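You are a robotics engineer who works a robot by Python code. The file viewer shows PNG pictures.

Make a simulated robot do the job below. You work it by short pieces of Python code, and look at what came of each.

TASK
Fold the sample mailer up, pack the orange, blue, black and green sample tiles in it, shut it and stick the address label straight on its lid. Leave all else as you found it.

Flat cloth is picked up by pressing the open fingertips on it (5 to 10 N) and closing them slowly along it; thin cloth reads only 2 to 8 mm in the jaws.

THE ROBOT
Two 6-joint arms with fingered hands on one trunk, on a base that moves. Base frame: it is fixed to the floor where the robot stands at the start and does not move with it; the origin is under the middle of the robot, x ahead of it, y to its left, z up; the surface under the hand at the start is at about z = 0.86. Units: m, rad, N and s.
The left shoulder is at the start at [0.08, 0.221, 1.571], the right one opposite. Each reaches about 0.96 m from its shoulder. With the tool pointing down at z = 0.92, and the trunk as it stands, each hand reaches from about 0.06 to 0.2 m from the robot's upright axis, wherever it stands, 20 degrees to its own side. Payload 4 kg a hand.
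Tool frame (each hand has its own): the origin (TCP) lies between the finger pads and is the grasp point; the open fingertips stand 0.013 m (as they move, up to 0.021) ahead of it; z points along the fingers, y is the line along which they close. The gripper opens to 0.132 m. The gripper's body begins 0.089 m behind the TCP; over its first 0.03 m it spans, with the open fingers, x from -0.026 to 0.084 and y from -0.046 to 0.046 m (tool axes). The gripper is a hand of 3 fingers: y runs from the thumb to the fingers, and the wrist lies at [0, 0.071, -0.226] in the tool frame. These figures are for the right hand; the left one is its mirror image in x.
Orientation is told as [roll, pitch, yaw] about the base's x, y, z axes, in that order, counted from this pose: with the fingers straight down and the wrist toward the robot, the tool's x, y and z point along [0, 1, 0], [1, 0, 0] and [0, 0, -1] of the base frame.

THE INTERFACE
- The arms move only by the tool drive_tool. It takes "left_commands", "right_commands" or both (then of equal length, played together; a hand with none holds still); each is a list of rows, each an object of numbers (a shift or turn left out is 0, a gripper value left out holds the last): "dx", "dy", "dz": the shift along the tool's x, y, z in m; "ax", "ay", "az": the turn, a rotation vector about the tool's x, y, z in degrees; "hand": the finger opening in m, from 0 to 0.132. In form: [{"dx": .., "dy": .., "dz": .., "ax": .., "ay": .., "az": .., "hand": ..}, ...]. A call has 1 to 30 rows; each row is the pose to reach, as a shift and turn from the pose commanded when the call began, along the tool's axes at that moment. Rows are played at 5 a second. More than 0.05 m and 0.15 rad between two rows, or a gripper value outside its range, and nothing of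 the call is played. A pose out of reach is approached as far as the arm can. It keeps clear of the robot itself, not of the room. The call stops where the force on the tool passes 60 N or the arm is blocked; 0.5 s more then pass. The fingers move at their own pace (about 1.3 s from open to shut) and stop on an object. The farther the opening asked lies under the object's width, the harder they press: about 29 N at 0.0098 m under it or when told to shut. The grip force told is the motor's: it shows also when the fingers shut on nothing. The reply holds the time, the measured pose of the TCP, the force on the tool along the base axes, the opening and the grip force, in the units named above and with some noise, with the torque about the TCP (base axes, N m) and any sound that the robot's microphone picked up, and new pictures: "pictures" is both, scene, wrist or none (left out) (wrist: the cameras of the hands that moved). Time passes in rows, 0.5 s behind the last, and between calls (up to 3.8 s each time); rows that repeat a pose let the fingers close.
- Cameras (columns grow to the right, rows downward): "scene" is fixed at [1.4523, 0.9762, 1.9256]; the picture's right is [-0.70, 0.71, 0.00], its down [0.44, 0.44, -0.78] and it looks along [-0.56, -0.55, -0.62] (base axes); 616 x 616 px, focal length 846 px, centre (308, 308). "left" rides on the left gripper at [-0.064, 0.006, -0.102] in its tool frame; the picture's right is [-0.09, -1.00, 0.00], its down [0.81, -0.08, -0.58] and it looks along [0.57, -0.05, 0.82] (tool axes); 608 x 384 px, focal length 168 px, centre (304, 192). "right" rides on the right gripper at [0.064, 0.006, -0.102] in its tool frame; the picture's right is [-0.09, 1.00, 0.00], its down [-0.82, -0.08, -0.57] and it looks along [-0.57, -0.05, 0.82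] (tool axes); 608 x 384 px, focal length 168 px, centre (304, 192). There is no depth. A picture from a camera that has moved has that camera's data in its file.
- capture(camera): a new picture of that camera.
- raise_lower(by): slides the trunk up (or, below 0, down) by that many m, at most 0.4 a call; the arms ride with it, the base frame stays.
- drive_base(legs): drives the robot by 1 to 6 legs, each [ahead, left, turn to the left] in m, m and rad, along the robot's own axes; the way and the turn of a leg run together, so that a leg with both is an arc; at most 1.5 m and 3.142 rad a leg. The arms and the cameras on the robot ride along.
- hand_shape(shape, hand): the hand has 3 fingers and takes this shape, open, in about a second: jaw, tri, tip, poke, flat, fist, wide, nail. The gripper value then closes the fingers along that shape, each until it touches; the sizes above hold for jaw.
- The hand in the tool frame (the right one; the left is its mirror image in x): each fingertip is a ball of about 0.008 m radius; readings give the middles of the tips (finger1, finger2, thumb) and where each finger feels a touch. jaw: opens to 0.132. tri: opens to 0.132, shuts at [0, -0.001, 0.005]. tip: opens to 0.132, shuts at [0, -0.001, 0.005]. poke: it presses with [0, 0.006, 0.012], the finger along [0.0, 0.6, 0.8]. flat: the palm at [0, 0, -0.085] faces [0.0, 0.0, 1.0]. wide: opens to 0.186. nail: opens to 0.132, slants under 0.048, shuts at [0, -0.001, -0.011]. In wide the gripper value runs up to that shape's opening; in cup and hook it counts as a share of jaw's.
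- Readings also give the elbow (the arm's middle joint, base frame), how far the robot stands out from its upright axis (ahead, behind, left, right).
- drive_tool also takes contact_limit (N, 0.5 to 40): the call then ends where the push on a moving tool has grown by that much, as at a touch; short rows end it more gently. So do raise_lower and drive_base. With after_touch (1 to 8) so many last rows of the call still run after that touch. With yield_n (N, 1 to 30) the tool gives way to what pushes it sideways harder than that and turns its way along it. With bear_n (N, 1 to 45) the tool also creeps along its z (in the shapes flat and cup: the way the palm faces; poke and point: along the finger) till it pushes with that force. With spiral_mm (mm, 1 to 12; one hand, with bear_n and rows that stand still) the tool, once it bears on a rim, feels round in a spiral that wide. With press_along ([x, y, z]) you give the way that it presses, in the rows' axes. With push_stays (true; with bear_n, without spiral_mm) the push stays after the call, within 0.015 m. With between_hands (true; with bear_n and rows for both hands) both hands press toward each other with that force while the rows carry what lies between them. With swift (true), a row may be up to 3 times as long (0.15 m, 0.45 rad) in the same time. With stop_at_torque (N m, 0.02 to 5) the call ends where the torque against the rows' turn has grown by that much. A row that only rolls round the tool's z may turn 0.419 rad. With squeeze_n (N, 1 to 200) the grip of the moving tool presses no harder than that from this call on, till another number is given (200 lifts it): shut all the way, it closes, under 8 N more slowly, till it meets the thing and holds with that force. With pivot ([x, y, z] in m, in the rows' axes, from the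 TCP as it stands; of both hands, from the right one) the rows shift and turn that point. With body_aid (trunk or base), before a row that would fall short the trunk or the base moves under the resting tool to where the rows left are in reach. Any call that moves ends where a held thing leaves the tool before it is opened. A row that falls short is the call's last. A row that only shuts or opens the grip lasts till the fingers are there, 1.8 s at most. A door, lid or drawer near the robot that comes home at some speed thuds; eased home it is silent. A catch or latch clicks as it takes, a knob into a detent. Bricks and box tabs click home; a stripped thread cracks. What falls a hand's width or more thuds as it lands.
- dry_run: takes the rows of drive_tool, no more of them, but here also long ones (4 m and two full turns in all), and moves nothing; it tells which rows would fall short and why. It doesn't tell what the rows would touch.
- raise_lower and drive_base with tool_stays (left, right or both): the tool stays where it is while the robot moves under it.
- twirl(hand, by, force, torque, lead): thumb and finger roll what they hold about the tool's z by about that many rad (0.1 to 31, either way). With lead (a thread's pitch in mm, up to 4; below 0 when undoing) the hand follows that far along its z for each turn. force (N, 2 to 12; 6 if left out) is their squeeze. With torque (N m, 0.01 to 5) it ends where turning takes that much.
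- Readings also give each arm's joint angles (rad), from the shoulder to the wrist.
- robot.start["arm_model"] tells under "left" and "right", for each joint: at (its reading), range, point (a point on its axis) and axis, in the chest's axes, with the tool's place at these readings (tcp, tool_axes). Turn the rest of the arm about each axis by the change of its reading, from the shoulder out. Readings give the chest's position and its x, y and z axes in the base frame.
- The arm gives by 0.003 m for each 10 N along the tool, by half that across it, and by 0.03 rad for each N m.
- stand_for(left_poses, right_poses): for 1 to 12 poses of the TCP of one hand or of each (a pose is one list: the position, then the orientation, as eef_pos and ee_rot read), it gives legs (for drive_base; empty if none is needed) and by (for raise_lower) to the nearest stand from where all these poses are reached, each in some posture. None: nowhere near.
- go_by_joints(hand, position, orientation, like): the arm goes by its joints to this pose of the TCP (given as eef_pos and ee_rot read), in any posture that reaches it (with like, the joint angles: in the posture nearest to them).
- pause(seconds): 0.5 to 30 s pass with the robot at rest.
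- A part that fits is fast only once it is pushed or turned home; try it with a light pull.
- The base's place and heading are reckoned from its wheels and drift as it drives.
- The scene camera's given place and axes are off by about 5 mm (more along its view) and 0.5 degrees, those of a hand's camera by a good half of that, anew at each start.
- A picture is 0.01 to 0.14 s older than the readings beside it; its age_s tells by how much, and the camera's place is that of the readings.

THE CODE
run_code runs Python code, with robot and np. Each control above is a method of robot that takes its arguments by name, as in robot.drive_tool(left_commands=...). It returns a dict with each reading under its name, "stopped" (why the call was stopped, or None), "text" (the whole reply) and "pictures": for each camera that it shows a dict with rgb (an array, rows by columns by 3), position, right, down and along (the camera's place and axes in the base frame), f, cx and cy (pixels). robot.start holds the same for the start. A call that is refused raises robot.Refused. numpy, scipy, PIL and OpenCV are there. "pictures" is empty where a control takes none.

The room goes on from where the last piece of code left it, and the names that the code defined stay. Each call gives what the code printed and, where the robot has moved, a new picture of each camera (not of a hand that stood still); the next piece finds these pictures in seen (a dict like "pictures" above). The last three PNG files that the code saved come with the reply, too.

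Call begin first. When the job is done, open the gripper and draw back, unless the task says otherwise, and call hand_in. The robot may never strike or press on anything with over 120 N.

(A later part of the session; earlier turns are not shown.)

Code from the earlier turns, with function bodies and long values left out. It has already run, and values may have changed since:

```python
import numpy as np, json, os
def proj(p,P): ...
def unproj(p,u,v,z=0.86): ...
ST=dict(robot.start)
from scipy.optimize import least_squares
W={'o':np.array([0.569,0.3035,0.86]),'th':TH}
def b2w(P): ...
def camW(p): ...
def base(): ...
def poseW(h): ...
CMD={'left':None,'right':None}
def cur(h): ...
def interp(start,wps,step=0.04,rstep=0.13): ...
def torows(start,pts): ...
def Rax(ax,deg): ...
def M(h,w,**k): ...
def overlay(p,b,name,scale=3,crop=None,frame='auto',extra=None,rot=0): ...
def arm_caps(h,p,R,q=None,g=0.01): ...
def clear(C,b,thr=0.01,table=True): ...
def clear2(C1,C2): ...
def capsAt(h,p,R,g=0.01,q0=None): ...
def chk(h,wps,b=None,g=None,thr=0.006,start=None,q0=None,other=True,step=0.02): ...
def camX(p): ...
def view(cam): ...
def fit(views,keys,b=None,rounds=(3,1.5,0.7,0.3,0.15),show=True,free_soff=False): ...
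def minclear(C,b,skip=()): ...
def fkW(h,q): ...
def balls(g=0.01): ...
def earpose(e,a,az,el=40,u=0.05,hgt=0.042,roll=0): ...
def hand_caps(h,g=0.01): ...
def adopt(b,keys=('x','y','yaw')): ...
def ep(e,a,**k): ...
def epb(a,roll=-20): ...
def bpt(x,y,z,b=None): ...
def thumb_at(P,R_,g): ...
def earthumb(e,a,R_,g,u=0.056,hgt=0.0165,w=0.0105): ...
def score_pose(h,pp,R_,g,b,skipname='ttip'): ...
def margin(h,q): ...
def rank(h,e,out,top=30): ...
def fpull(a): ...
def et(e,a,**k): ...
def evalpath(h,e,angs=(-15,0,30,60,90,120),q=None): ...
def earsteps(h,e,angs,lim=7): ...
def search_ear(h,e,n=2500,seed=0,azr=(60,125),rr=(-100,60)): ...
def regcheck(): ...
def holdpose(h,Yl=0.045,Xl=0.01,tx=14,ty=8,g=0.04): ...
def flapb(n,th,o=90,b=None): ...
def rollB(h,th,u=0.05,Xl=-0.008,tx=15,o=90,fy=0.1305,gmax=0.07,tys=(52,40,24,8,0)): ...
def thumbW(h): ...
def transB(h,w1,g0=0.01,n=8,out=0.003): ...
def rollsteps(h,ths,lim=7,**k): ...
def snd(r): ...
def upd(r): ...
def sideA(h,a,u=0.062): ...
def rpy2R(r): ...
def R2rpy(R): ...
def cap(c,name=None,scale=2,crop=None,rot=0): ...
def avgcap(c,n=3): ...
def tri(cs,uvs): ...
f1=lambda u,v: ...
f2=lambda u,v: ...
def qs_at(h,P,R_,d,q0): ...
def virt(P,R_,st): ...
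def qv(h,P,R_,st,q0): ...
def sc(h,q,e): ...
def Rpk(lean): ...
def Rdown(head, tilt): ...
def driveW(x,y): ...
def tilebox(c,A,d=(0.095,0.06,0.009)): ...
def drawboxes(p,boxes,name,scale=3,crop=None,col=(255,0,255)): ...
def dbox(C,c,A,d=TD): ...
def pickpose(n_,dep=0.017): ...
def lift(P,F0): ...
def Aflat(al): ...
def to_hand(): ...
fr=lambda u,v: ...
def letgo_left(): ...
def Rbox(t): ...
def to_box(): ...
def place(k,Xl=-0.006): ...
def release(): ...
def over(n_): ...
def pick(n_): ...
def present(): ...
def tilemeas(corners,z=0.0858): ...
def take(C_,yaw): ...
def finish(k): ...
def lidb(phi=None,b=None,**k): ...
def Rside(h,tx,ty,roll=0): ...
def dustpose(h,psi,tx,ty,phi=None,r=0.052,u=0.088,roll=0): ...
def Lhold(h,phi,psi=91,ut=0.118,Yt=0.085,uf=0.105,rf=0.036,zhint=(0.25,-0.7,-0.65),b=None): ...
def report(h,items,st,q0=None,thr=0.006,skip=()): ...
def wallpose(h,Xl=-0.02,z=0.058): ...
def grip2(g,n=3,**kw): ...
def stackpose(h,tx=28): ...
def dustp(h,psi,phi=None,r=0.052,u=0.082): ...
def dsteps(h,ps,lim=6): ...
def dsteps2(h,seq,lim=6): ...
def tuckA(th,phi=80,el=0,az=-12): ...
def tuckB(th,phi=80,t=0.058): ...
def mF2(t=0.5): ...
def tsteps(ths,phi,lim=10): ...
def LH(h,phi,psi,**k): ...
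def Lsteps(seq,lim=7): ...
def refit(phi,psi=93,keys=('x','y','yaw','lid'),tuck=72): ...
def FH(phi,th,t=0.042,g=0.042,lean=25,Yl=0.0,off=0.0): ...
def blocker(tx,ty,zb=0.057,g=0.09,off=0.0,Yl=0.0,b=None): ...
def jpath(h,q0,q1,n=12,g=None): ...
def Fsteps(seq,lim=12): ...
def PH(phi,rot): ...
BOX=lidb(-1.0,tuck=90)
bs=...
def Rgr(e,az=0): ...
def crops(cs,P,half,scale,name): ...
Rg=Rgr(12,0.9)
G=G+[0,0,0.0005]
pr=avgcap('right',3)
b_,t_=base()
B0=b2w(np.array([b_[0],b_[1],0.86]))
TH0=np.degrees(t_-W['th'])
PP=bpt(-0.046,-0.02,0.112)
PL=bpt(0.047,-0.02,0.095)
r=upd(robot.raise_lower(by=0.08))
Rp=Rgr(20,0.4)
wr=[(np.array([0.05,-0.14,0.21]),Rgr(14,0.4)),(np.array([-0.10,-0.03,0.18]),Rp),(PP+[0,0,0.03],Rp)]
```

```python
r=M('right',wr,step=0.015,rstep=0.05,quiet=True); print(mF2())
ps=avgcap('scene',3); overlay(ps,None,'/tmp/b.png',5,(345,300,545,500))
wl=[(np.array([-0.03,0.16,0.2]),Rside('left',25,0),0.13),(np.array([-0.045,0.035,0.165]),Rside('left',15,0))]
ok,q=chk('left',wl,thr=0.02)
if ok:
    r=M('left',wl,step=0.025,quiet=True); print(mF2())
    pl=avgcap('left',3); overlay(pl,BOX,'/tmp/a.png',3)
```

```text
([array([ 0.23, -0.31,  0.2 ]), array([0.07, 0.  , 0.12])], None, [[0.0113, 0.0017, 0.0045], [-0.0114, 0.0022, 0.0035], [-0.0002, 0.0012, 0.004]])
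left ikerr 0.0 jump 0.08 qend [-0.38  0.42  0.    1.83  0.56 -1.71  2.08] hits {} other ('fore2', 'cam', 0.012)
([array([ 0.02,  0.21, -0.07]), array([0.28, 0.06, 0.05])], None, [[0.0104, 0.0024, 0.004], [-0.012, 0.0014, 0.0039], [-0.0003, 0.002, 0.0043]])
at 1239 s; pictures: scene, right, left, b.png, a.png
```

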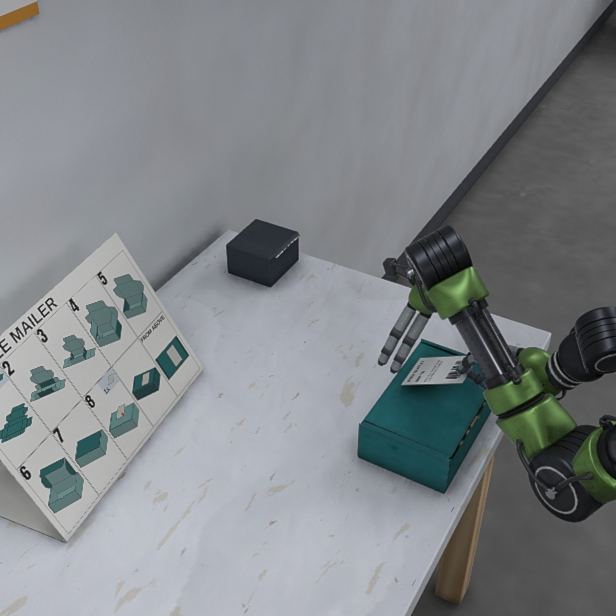

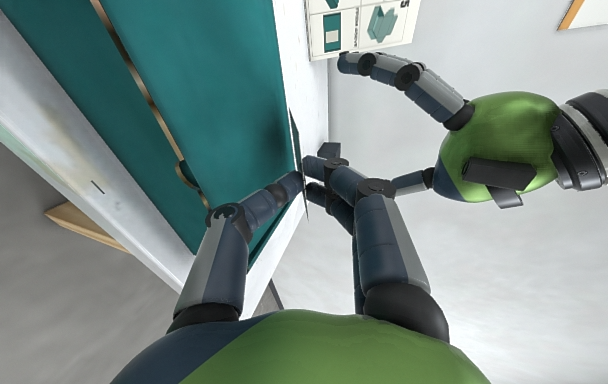

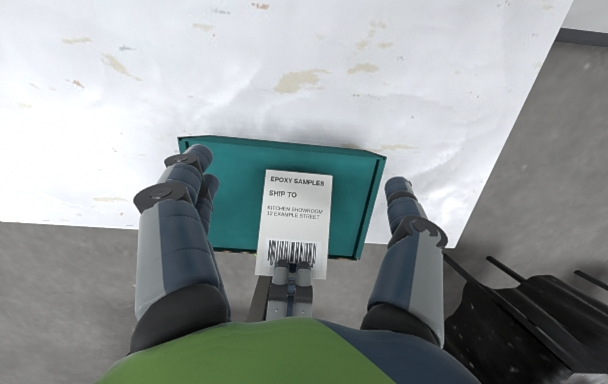

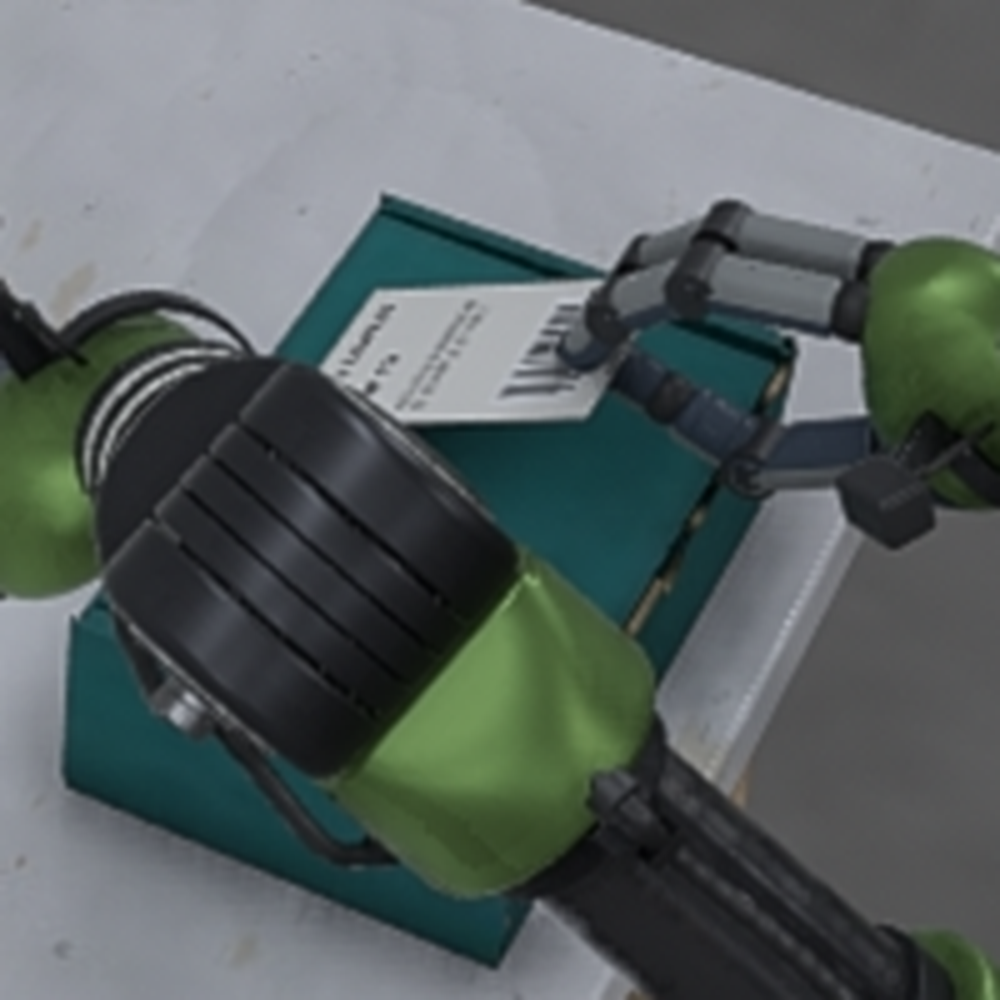

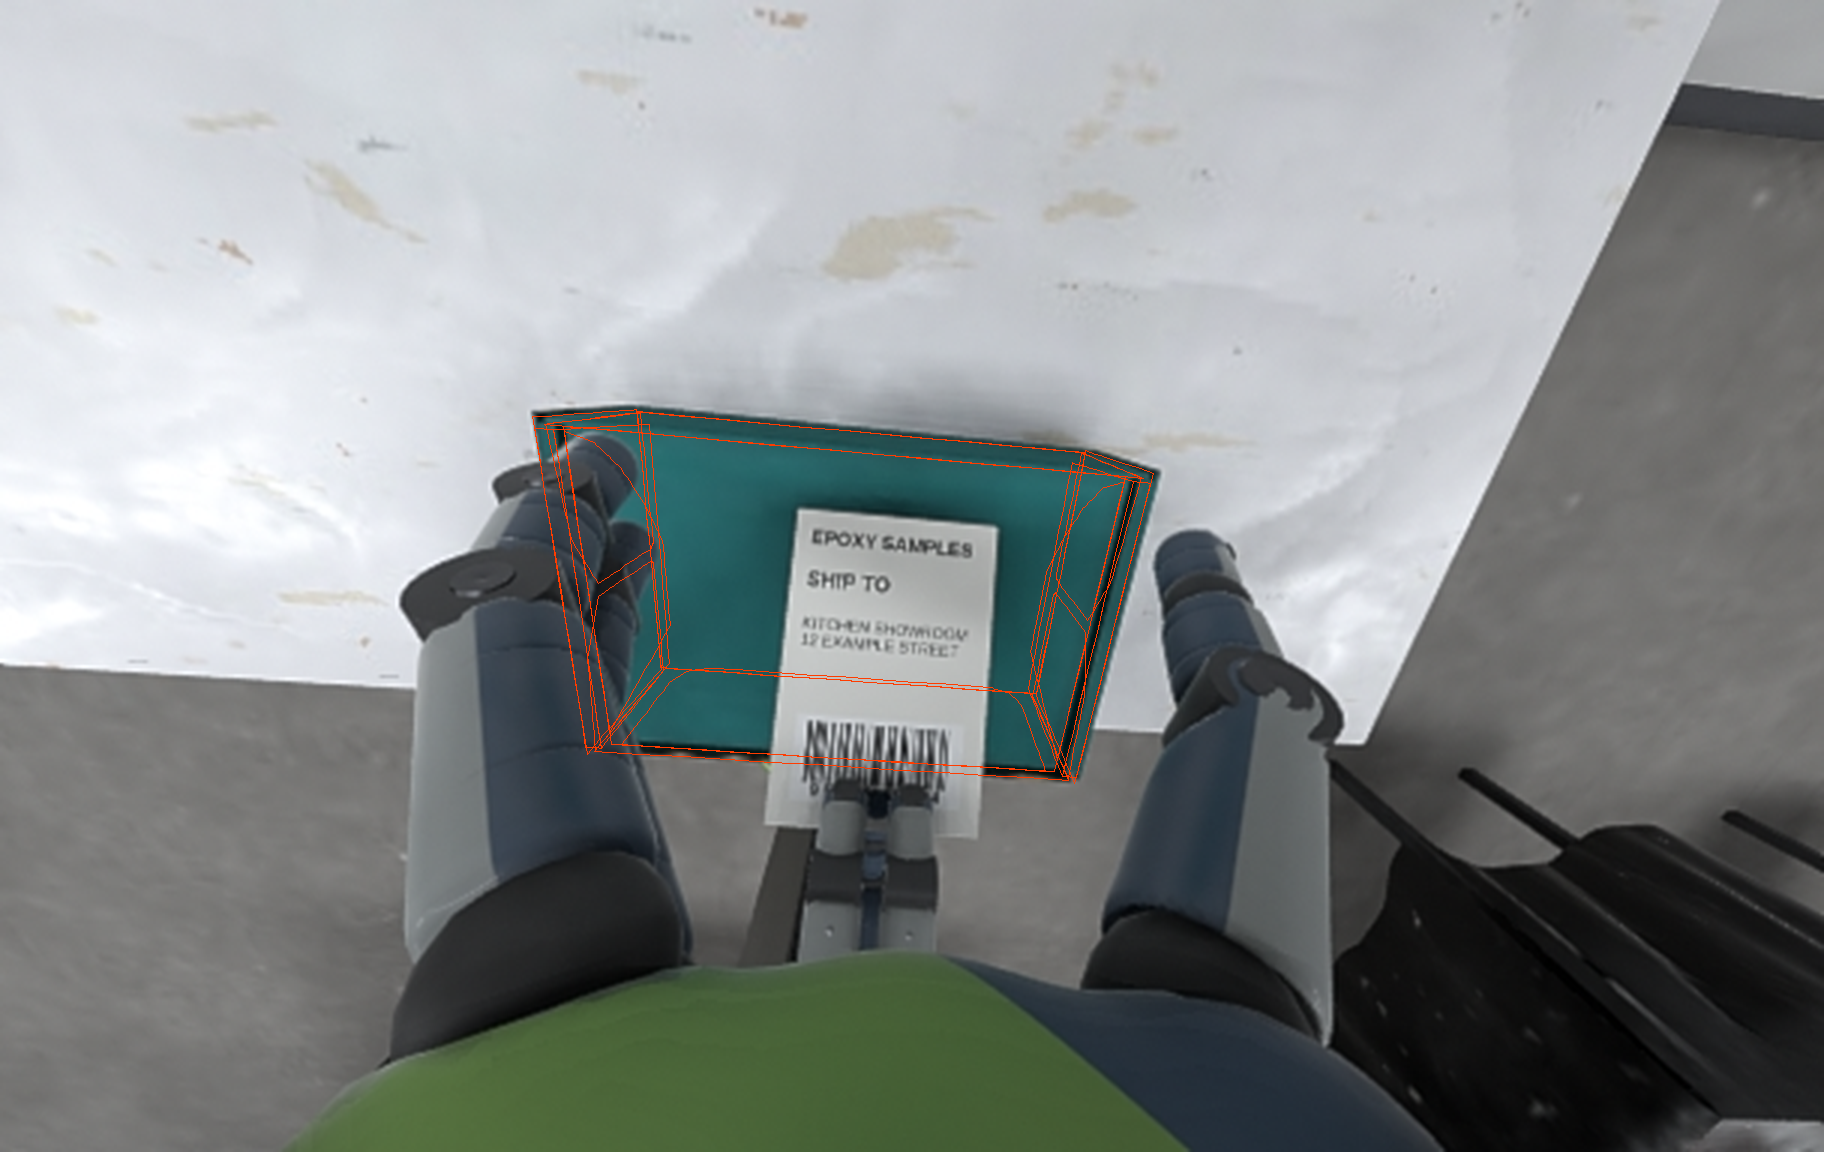

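```python
pr=avgcap('right',2); ps=avgcap('scene',3)
cl,cr,csn=camW(pl),camW(pr),camX(ps)
uvL=np.array([[798,508],[998,526],[977,838],[765,824]])/3.0  # BL BR FR FL
pR,RR=poseW('right'); pinch=pR+RR@np.array([0,0.002,0.004])
def corners(x,Ln=0.115,Wd=0.077):
    R_=Rax([0,0,1],x[3])@Rax([0,1,0],x[4])@Rax([1,0,0],x[5]); return x[:3]+np.array([[Ln/2,Wd/2,0],[Ln/2,-Wd/2,0],[-Ln/2,-Wd/2,0],[-Ln/2,Wd/2,0]])@R_.T,R_
def res(x):
    Q,R_=corners(x[:6],x[6],x[7])
    return np.r_[(proj(cl,Q)-uvL).ravel()/0.4,((pinch-x[:3])@R_[:,2])/0.001,(R_[:,2]@RR[:,0])/0.02,(x[6]-0.115)/0.001,(x[7]-0.077)/0.001]
s=least_squares(res,[-0.1,0.035,0.12,0,25,0,0.115,0.077]); LX=s.x; print(LX.round(4),s.fun.round(1))
Q,RL=corners(LX[:6],*LX[6:]); print('pinch in label',((pinch-LX[:3])@RL).round(4)); print(Q.round(4))
b2=fit([view('left')],['x','y','yaw'],BOX)
overlay(pr,None,'/tmp/a.png',4,(180,60,440,280),extra=list(Q))
overlay(ps,bs,'/tmp/b.png',5,(345,300,545,500),extra=list(Q-[-0.0048,0.0042,0]))
overlay(pl,None,'/tmp/c.png',6,(170,125,400,290),extra=list(Q))
```

```text
[-0.1042  0.0357  0.1172 -0.0844 26.5873 -0.4649  0.1134  0.0755] [ 0.4 -0.4 -0.3 -0.3  0.9  0.3 -1.   0.3  1.6  0.3 -1.6 -1.5]
pinch in label [-0.0503 -0.0031  0.0016]
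[[-0.0536  0.0733  0.0915]
 [-0.0534 -0.0021  0.0921]
 [-0.1548 -0.002   0.1428]
 [-0.1549  0.0735  0.1423]]
cost 6063 -> 5842 {'x': -0.1059, 'y': 0.0537, 'yaw': 0.4}
at 1239 s; pictures: a.png, b.png, c.png
```

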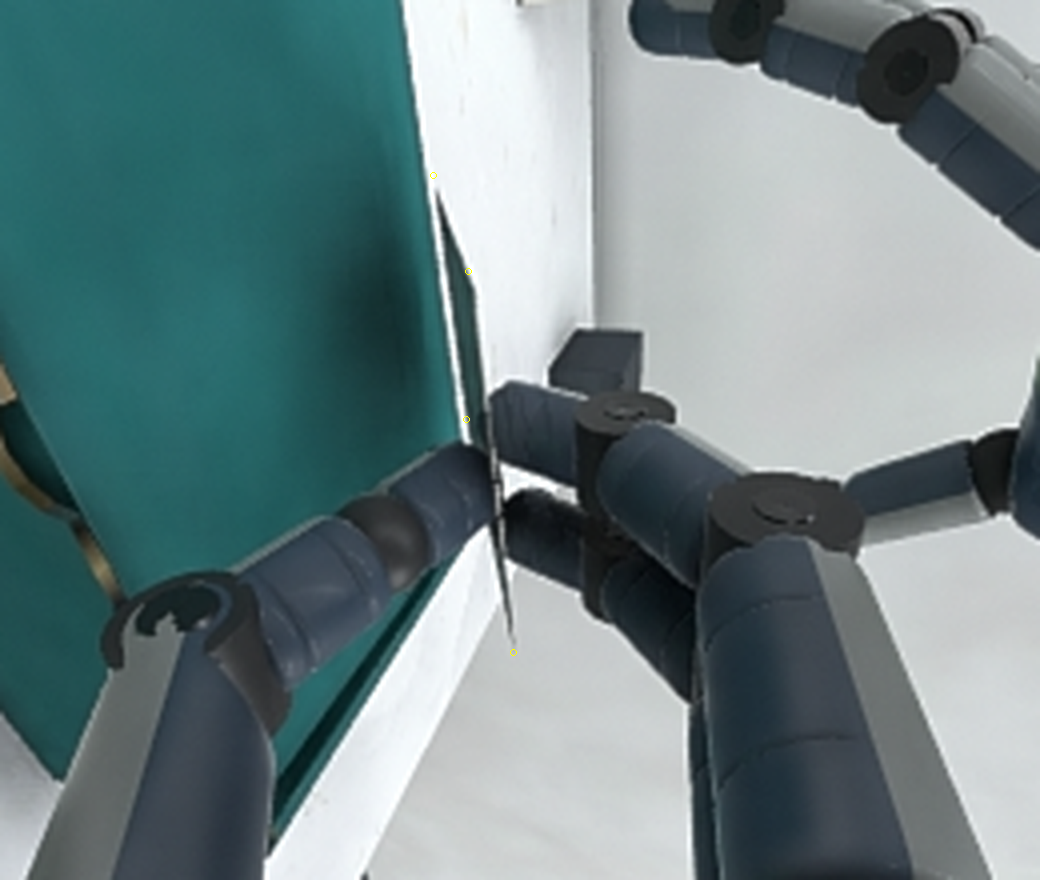

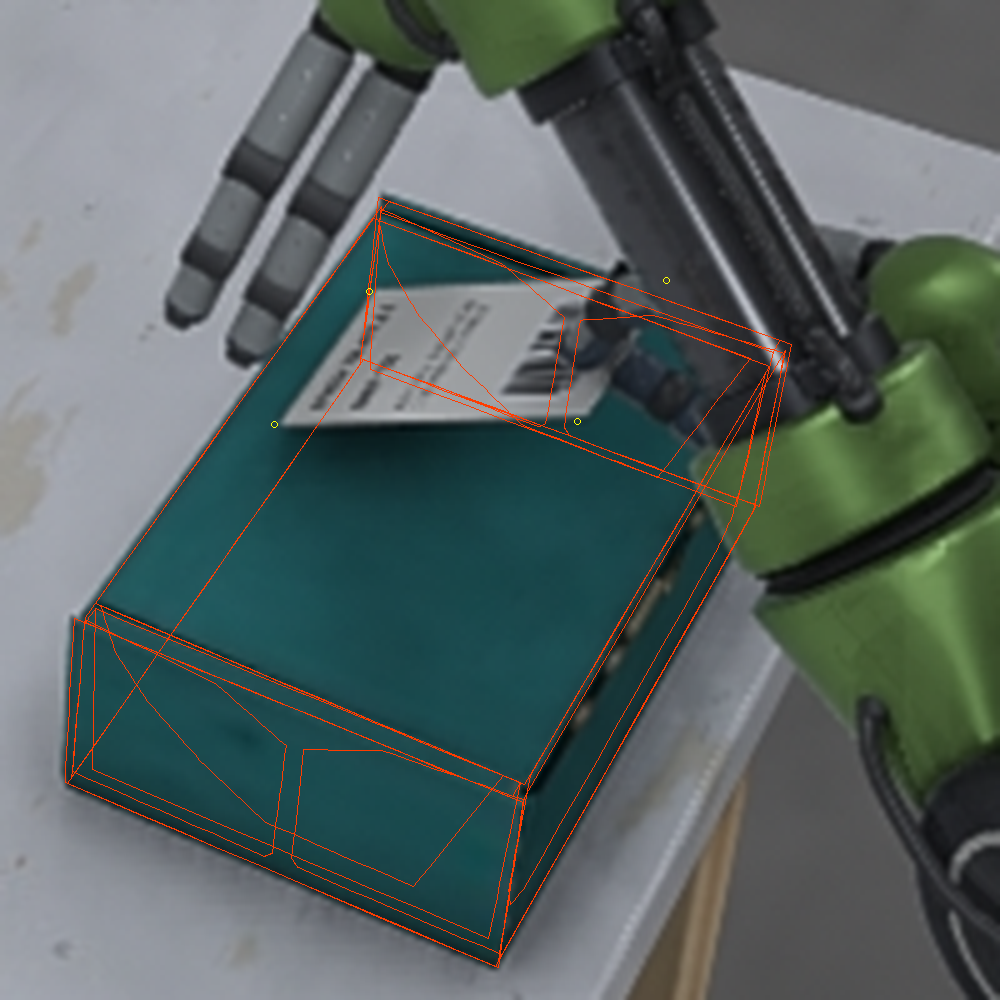

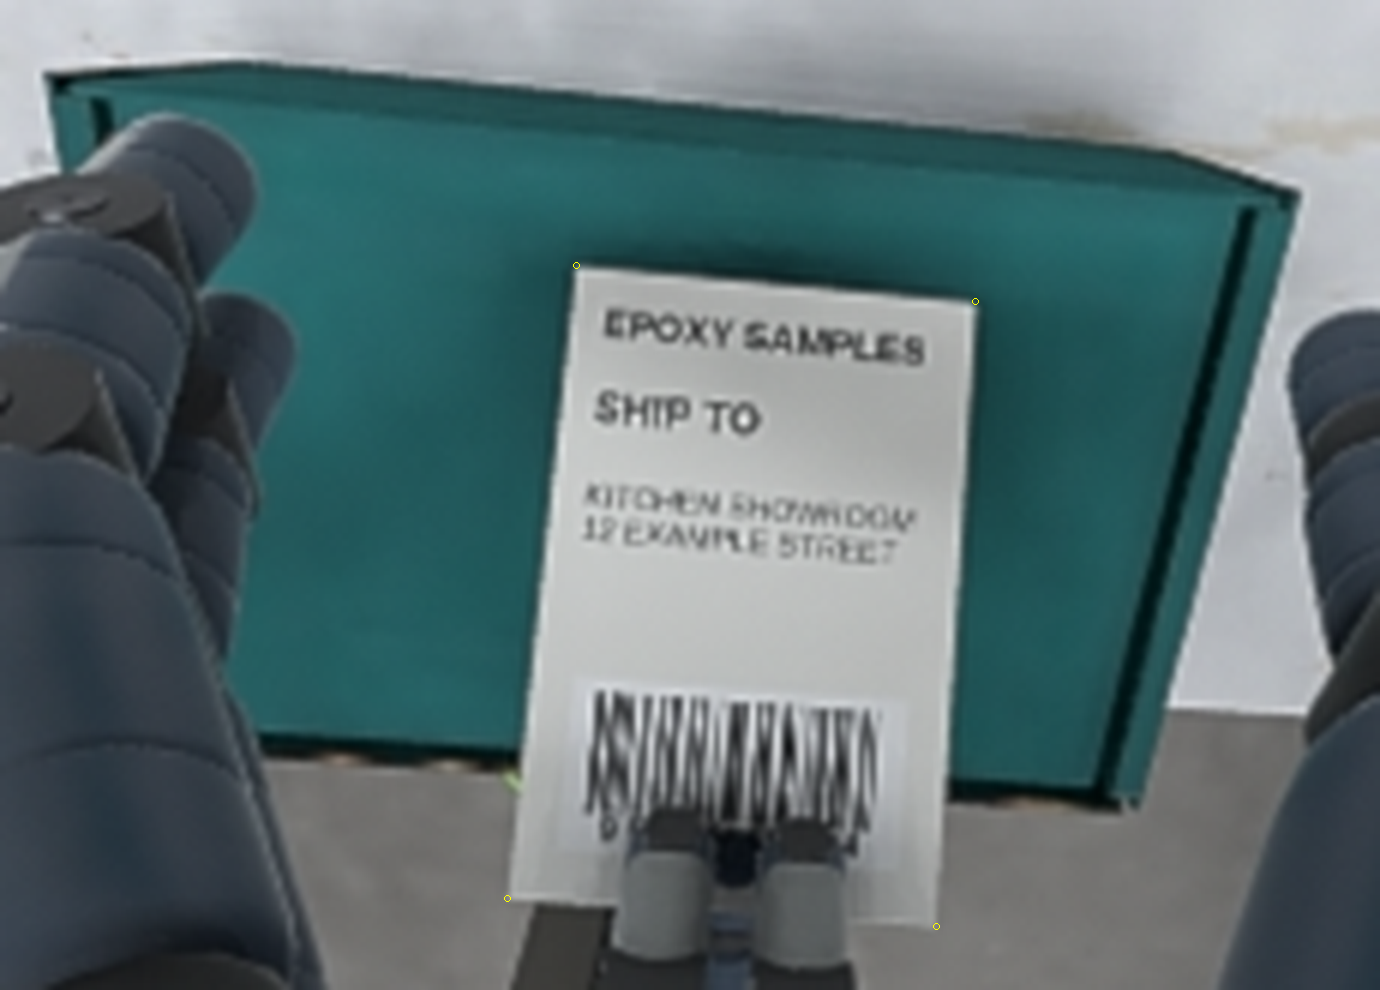

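```python
BOX.update(x=-0.1062,y=0.054)
FE=bpt(0.057,-0.020,0.0805)   # far edge target (middle)
pin_l=np.array([-0.0503-0.0567,-0.0031,0.0])  # pinch from far-edge middle, label axes
def RP(al,e,dz=0.0,dx=0.0):
    R_=Rgr(e,0.9); RLb=Rax([0,0,1],0.4)@Rax([0,1,0],al)
    return FE+[dx,0,dz]+RLb@pin_l-R_@np.array([0,0.002,0.004]),R_
for al,e in ((26.6,20),(22,20),(18,22),(16,25),(14,28),(12,30)):
    w=RP(al,e); C,q,er=capsAt('right',*w,0.0); C2=arm_caps('right',*w,q,0.012)
    print(al,e,w[0].round(3),round(er,3),q.round(2),clear(C,BOX,0.02),'| open',minclear(C2,BOX))
w=RP(18,22); CR=capsAt('right',*w,0.01)[0]
for tx,ty,g in ((0,0,0.03),(8,0,0.03),(15,0,0.03),(-8,0,0.03)):
    R_=Rside('left',tx,ty); C,q,er=capsAt('left',FE+[-0.012,0,0.018],R_,g); print(tx,ty,round(er,3),q.round(2),clear2(C,CR))
```

```text
26.6 20 [-0.149  0.031  0.128] 0.0 [-0.74 -0.21  0.    2.25 -0.35 -1.64  0.65] {'front': ('tprox', 0.017)} | open (0.014, 'front', 'tmid')
22 20 [-0.153  0.031  0.12 ] 0.0 [-0.75 -0.22  0.    2.24 -0.35 -1.62  0.67] {'front': ('tmid', 0.011), 'lid': ('tmid', 0.014), 'tuck': ('tmid', 0.014)} | open (0.007, 'front', 'tmid')
18 22 [-0.155  0.031  0.113] 0.0 [-0.75 -0.22  0.    2.24 -0.33 -1.64  0.66] {'front': ('tmid', 0.006), 'lid': ('tmid', 0.009), 'tuck': ('tmid', 0.009)} | open (0.002, 'front', 'tmid')
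16 25 [-0.156  0.031  0.11 ] 0.0 [-0.73 -0.2   0.    2.24 -0.29 -1.7   0.65] {'front': ('tmid', 0.005), 'lid': ('tmid', 0.008), 'tuck': ('tmid', 0.008)} | open (0.001, 'front', 'tmid')
14 28 [-0.157  0.031  0.106] 0.0 [-0.71 -0.18  0.    2.23 -0.25 -1.76  0.63] {'front': ('tmid', 0.003), 'lid': ('tmid', 0.006), 'tuck': ('tmid', 0.006)} | open (-0.001, 'front', 'tmid')
12 30 [-0.158  0.03   0.103] 0.0 [-0.7  -0.16  0.    2.23 -0.23 -1.79  0.62] {'front': ('tmid', 0.001), 'lid': ('tmid', 0.003), 'tuck': ('tmid', 0.003)} | open (-0.003, 'front', 'tmid')
0 0 0.0 [-0.35  0.44  0.    1.61  0.66 -1.73  2.13] ('fore2', 'cam', 0.017)
8 0 0.0 [-0.38  0.36  0.    1.72  0.6  -1.65  2.07] ('fore2', 'cam', 0.021)
15 0 0.0 [-0.4   0.3   0.    1.8   0.55 -1.57  2.01] ('fore', 'cam', 0.026)
-8 0 0.0 [-0.33  0.51  0.    1.48  0.72 -1.79  2.18] ('fore2', 'cam', 0.022)
at 1239 s; pictures: none, as the robot has not moved
```

```python
r=M('right',[RP(26.6,20,dz=0.004)],step=0.003,quiet=True); print(mF2())
r=M('right',[RP(26.6,20),RP(23,21),RP(19.5,22)],step=0.002,rstep=0.02,quiet=True); print(mF2(),ST['right_finger_gap'])
pl=avgcap('left',3); pr=avgcap('right',2)
tq=[bpt(a,-0.02+b_,0.0795) for a in(-0.057,0.057) for b_ in(-0.038,0.038)]
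overlay(pl,None,'/tmp/c.png',6,(170,125,400,290),extra=tq)
overlay(pr,None,'/tmp/a.png',4,(150,60,410,280))
overlay(avgcap('scene',2),None,'/tmp/b.png',5,(345,300,545,500))
```

```text
([array([ 0.13, -0.05, -0.05]), array([0.07, 0.01, 0.09])], None, [[0.0107, 0.0019, 0.0036], [-0.0123, 0.0015, 0.0037], [-0.0001, 0.0021, 0.0048]])
([array([-0.33,  0.23,  0.  ]), array([ 0.32, -0.1 ,  0.34])], None, [[0.0112, 0.0023, 0.0047], [-0.012, 0.0018, 0.0051], [0.0004, 0.0008, 0.0028]]) 0.0
at 1243 s; pictures: scene, right, c.png, a.png, b.png
```

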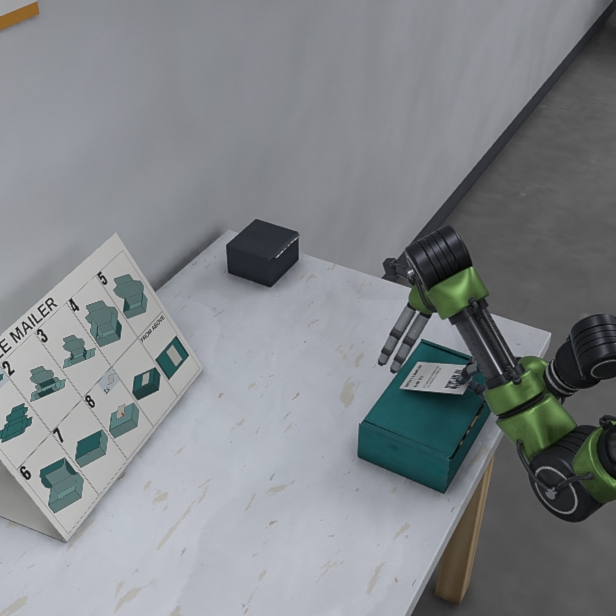

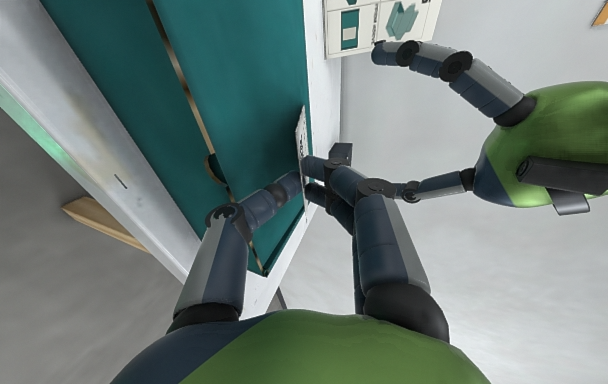

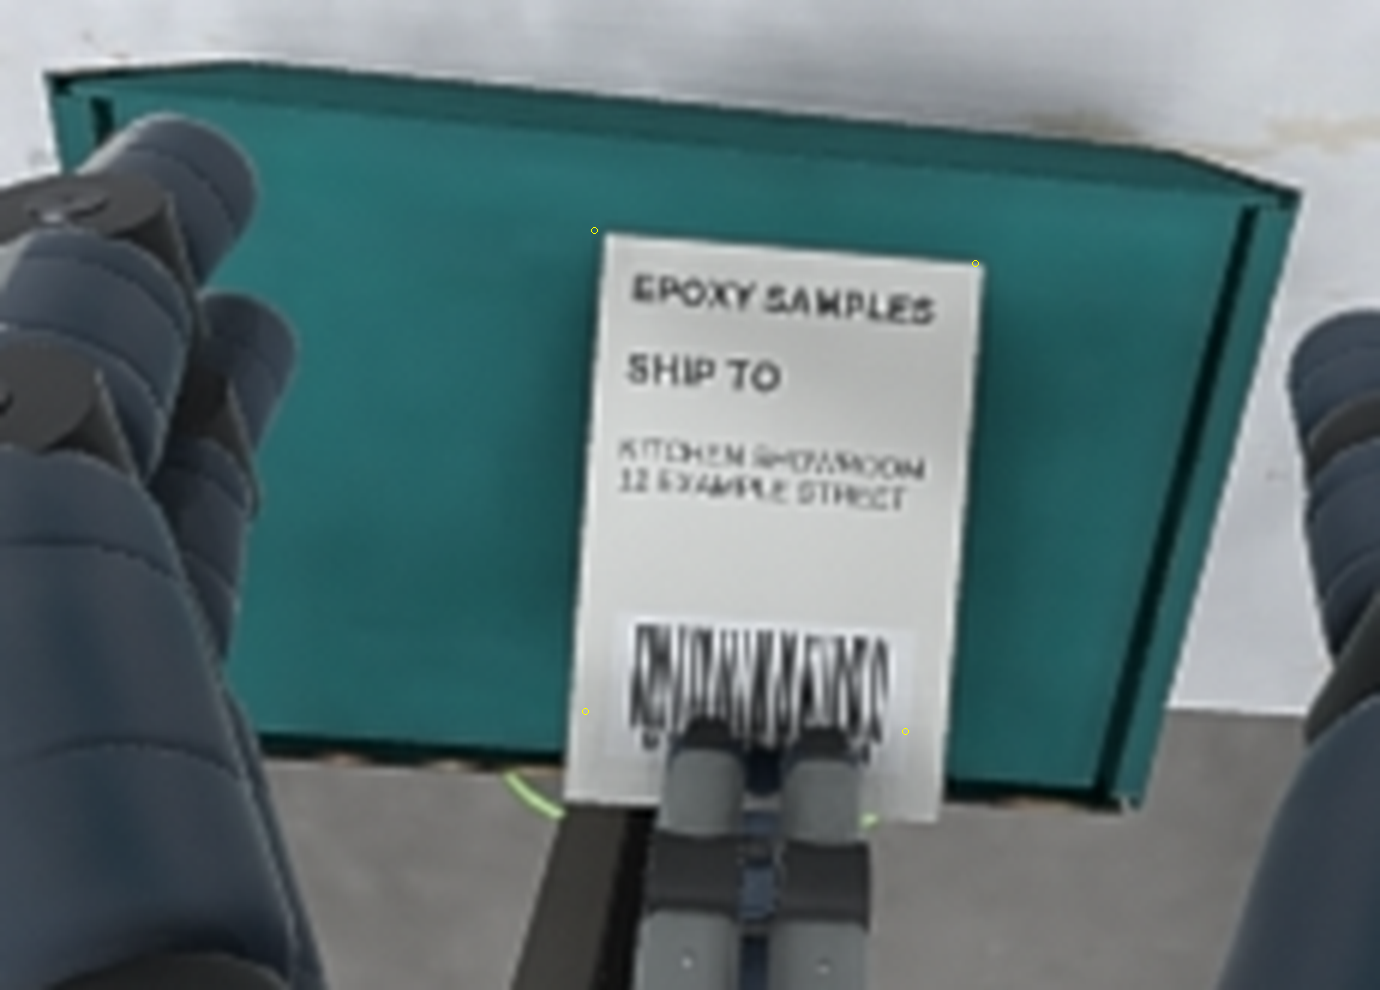

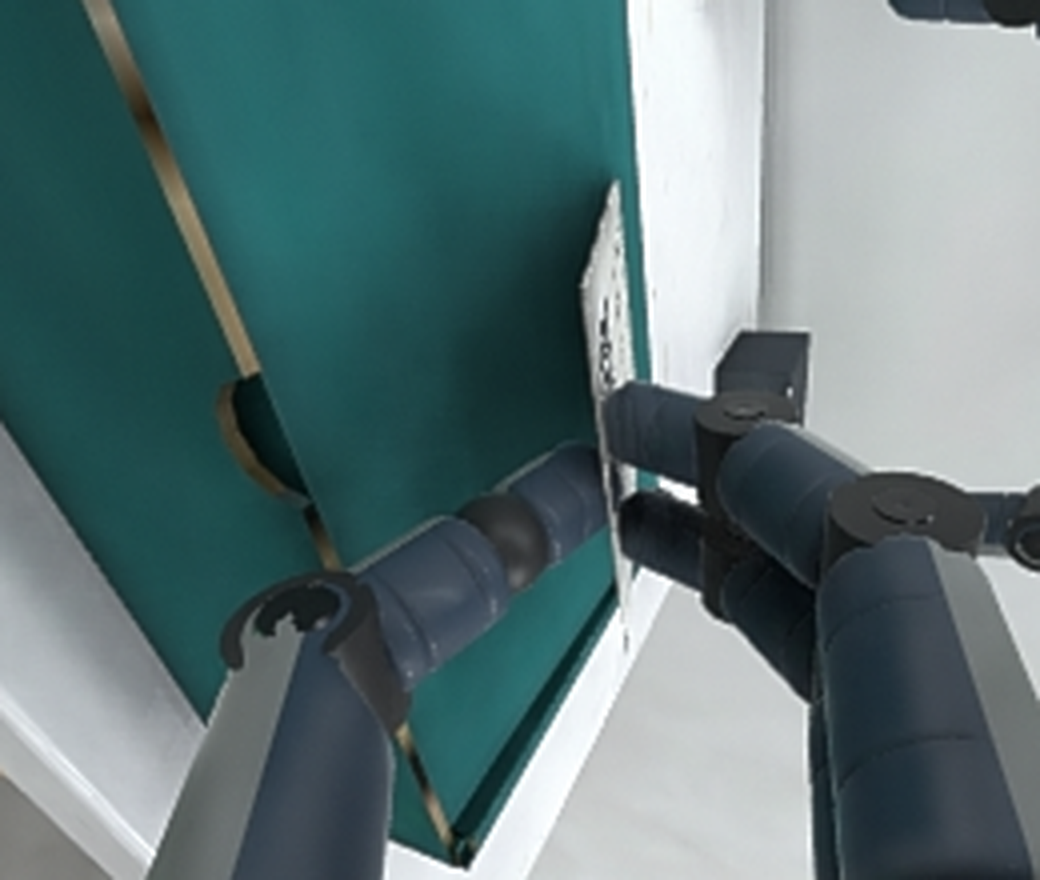

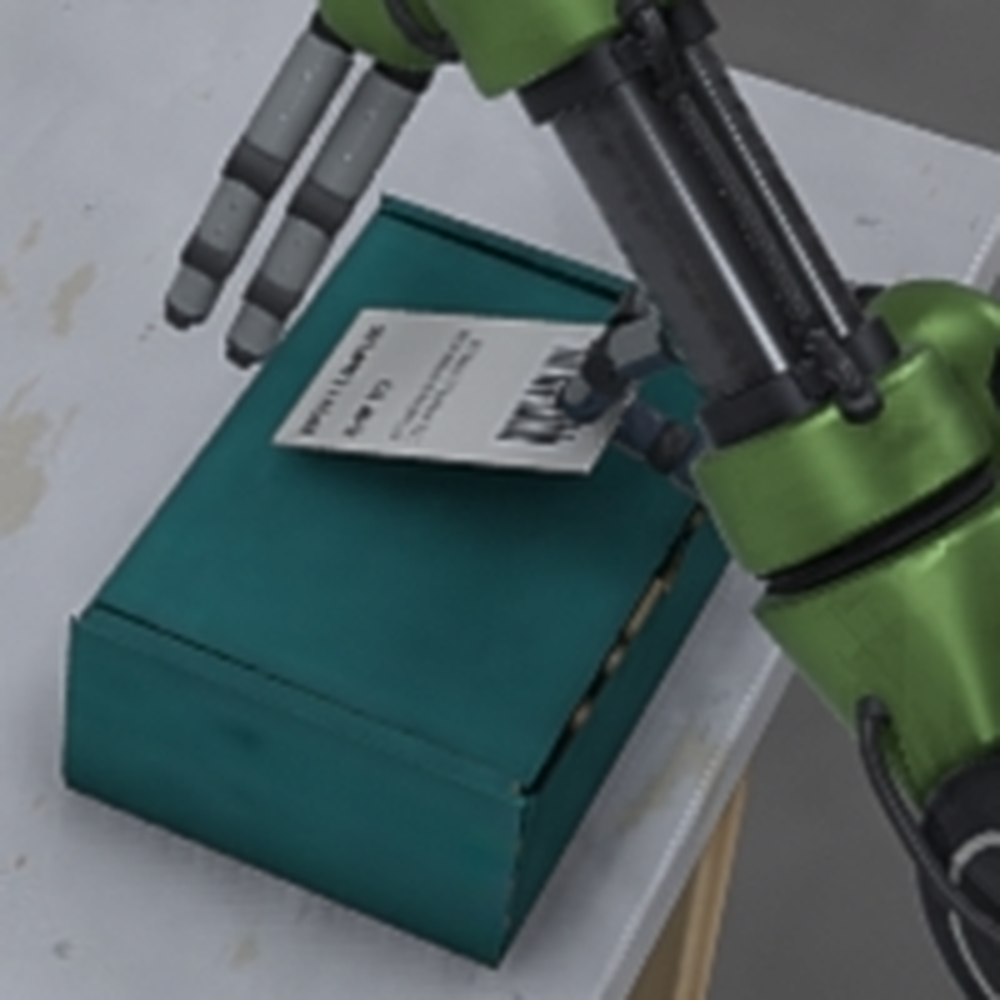

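```python
cl=camW(pl); U=lambda u,v,z=0.0795: unproj(cl,170+u/6,125+v/6,z)
a,b_=U(605,234),U(984,264); print('far edge',a.round(4),b_.round(4),np.degrees(np.arctan2(-(a-b_)[0],(a-b_)[1])))
a,b_=U(260,733,0.078),U(1090,787,0.078); print('lid front',a.round(4),b_.round(4),np.degrees(np.arctan2(-(a-b_)[0],(a-b_)[1])))
a,b_=U(1242,208),U(1093,787,0.078); print('lid right',a.round(4),b_.round(4),np.degrees(np.arctan2((a-b_)[1],(a-b_)[0])))
a,b_=U(90,93),U(1260,205); print('lid back',a.round(4),b_.round(4),np.degrees(np.arctan2(-(a-b_)[0],(a-b_)[1])))
def pair(tx,g):
    n=Rax([0,0,1],BOX['yaw'])@np.array([1.0,0,0])
    def f(x):
        R_=Rside('left',tx,x[0],x[1]); Bs=balls(g)@R_.T; i=int(Bs[1]@n<Bs[0]@n); d=Bs[i]-Bs[2]; return [d@n*100,d[2]*100]
    x=least_squares(f,[0,10]).x; R_=Rside('left',tx,*x); Bs=balls(g)@R_.T; i=int(Bs[1]@n<Bs[0]@n)
    return R_,(Bs[i]+Bs[2])/2,Bs,x
RLp,cp,Bs,x=pair(12,0.03); print(x,(Bs-cp).round(4))
al=np.radians(19.5); Cp=FE+[0,-0.002,-0.001]+0.017*np.array([-np.cos(al),0,np.sin(al)])+0.008*np.array([np.sin(al),0,np.cos(al)])
wl=[(Cp-cp+[0,0,0.05],RLp,0.03),(Cp-cp+[0,0,0.006],RLp)]
chk('left',wl,thr=0.01); print(Cp)
```

```text
far edge [-0.0498  0.0704  0.0795] [-0.0487 -0.0052  0.0795] 0.792939762316289
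lid front [-0.1773  0.1487  0.078 ] [-0.1765 -0.0525  0.078 ] 0.21387649948376034
lid right [-0.0329 -0.0544  0.0795] [-0.1765 -0.0533  0.078 ] -0.43308300424072493
lid back [-0.0323  0.1666  0.0795] [-0.032  -0.0578  0.0795] 0.08299635531263949
[-1.18100069 14.32271998] [[-0.0002  0.0243 -0.    ]
 [ 0.0226  0.0185  0.0047]
 [ 0.0002 -0.0243  0.    ]]
left ikerr 0.0 jump 0.06 qend [-0.39  0.39  0.    1.7   0.61 -1.77  1.85] hits {} other ('fore2', 'cam', 0.016)
[-0.06241621  0.03239842  0.09271585]
at 1243 s; pictures: none, as the robot has not moved
```

```python
p,R_=cur('right'); Qz=Rax([0,0,1],-0.6); c0=FE+[0,-0.002,0]
r=M('right',[(c0+Qz@(p-c0),Qz@R_)],quiet=True)
pl=avgcap('left',3); overlay(pl,None,'/tmp/c.png',6,(170,125,400,290),extra=tq)
r=M('left',wl,step=0.012,quiet=True); print(mF2())
for dz in (0.003,0.0015,0.0005,-0.0005,-0.0015,-0.0025):
    r=M('left',[(Cp-cp+[0,0,dz],RLp)],step=0.002,quiet=True); F=mF2(); print(dz,F)
    if F[1]: break
overlay(avgcap('left',2),None,'/tmp/a.png',4,(150,90,460,330))
overlay(avgcap('right',2),None,'/tmp/b.png',4,(150,20,460,280))
```

```text
([array([-0.03, -0.26,  0.05]), array([-0.1 ,  0.12,  0.3 ])], None, [[0.0105, 0.0027, 0.0051], [-0.0117, 0.0028, 0.0048], [0.0005, 0.0007, 0.0027]])
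0.003 ([array([ 0.71, -0.6 ,  3.8 ]), array([ 0.15, -0.17, -0.41])], [None, None, [0.0051, -0.0253, 0.0136]], [[0.0111, 0.0015, 0.0048], [-0.0117, 0.0023, 0.0047], [0.0005, 0.0005, 0.0028]])
at 1248 s; pictures: scene, left, c.png, a.png, b.png
```

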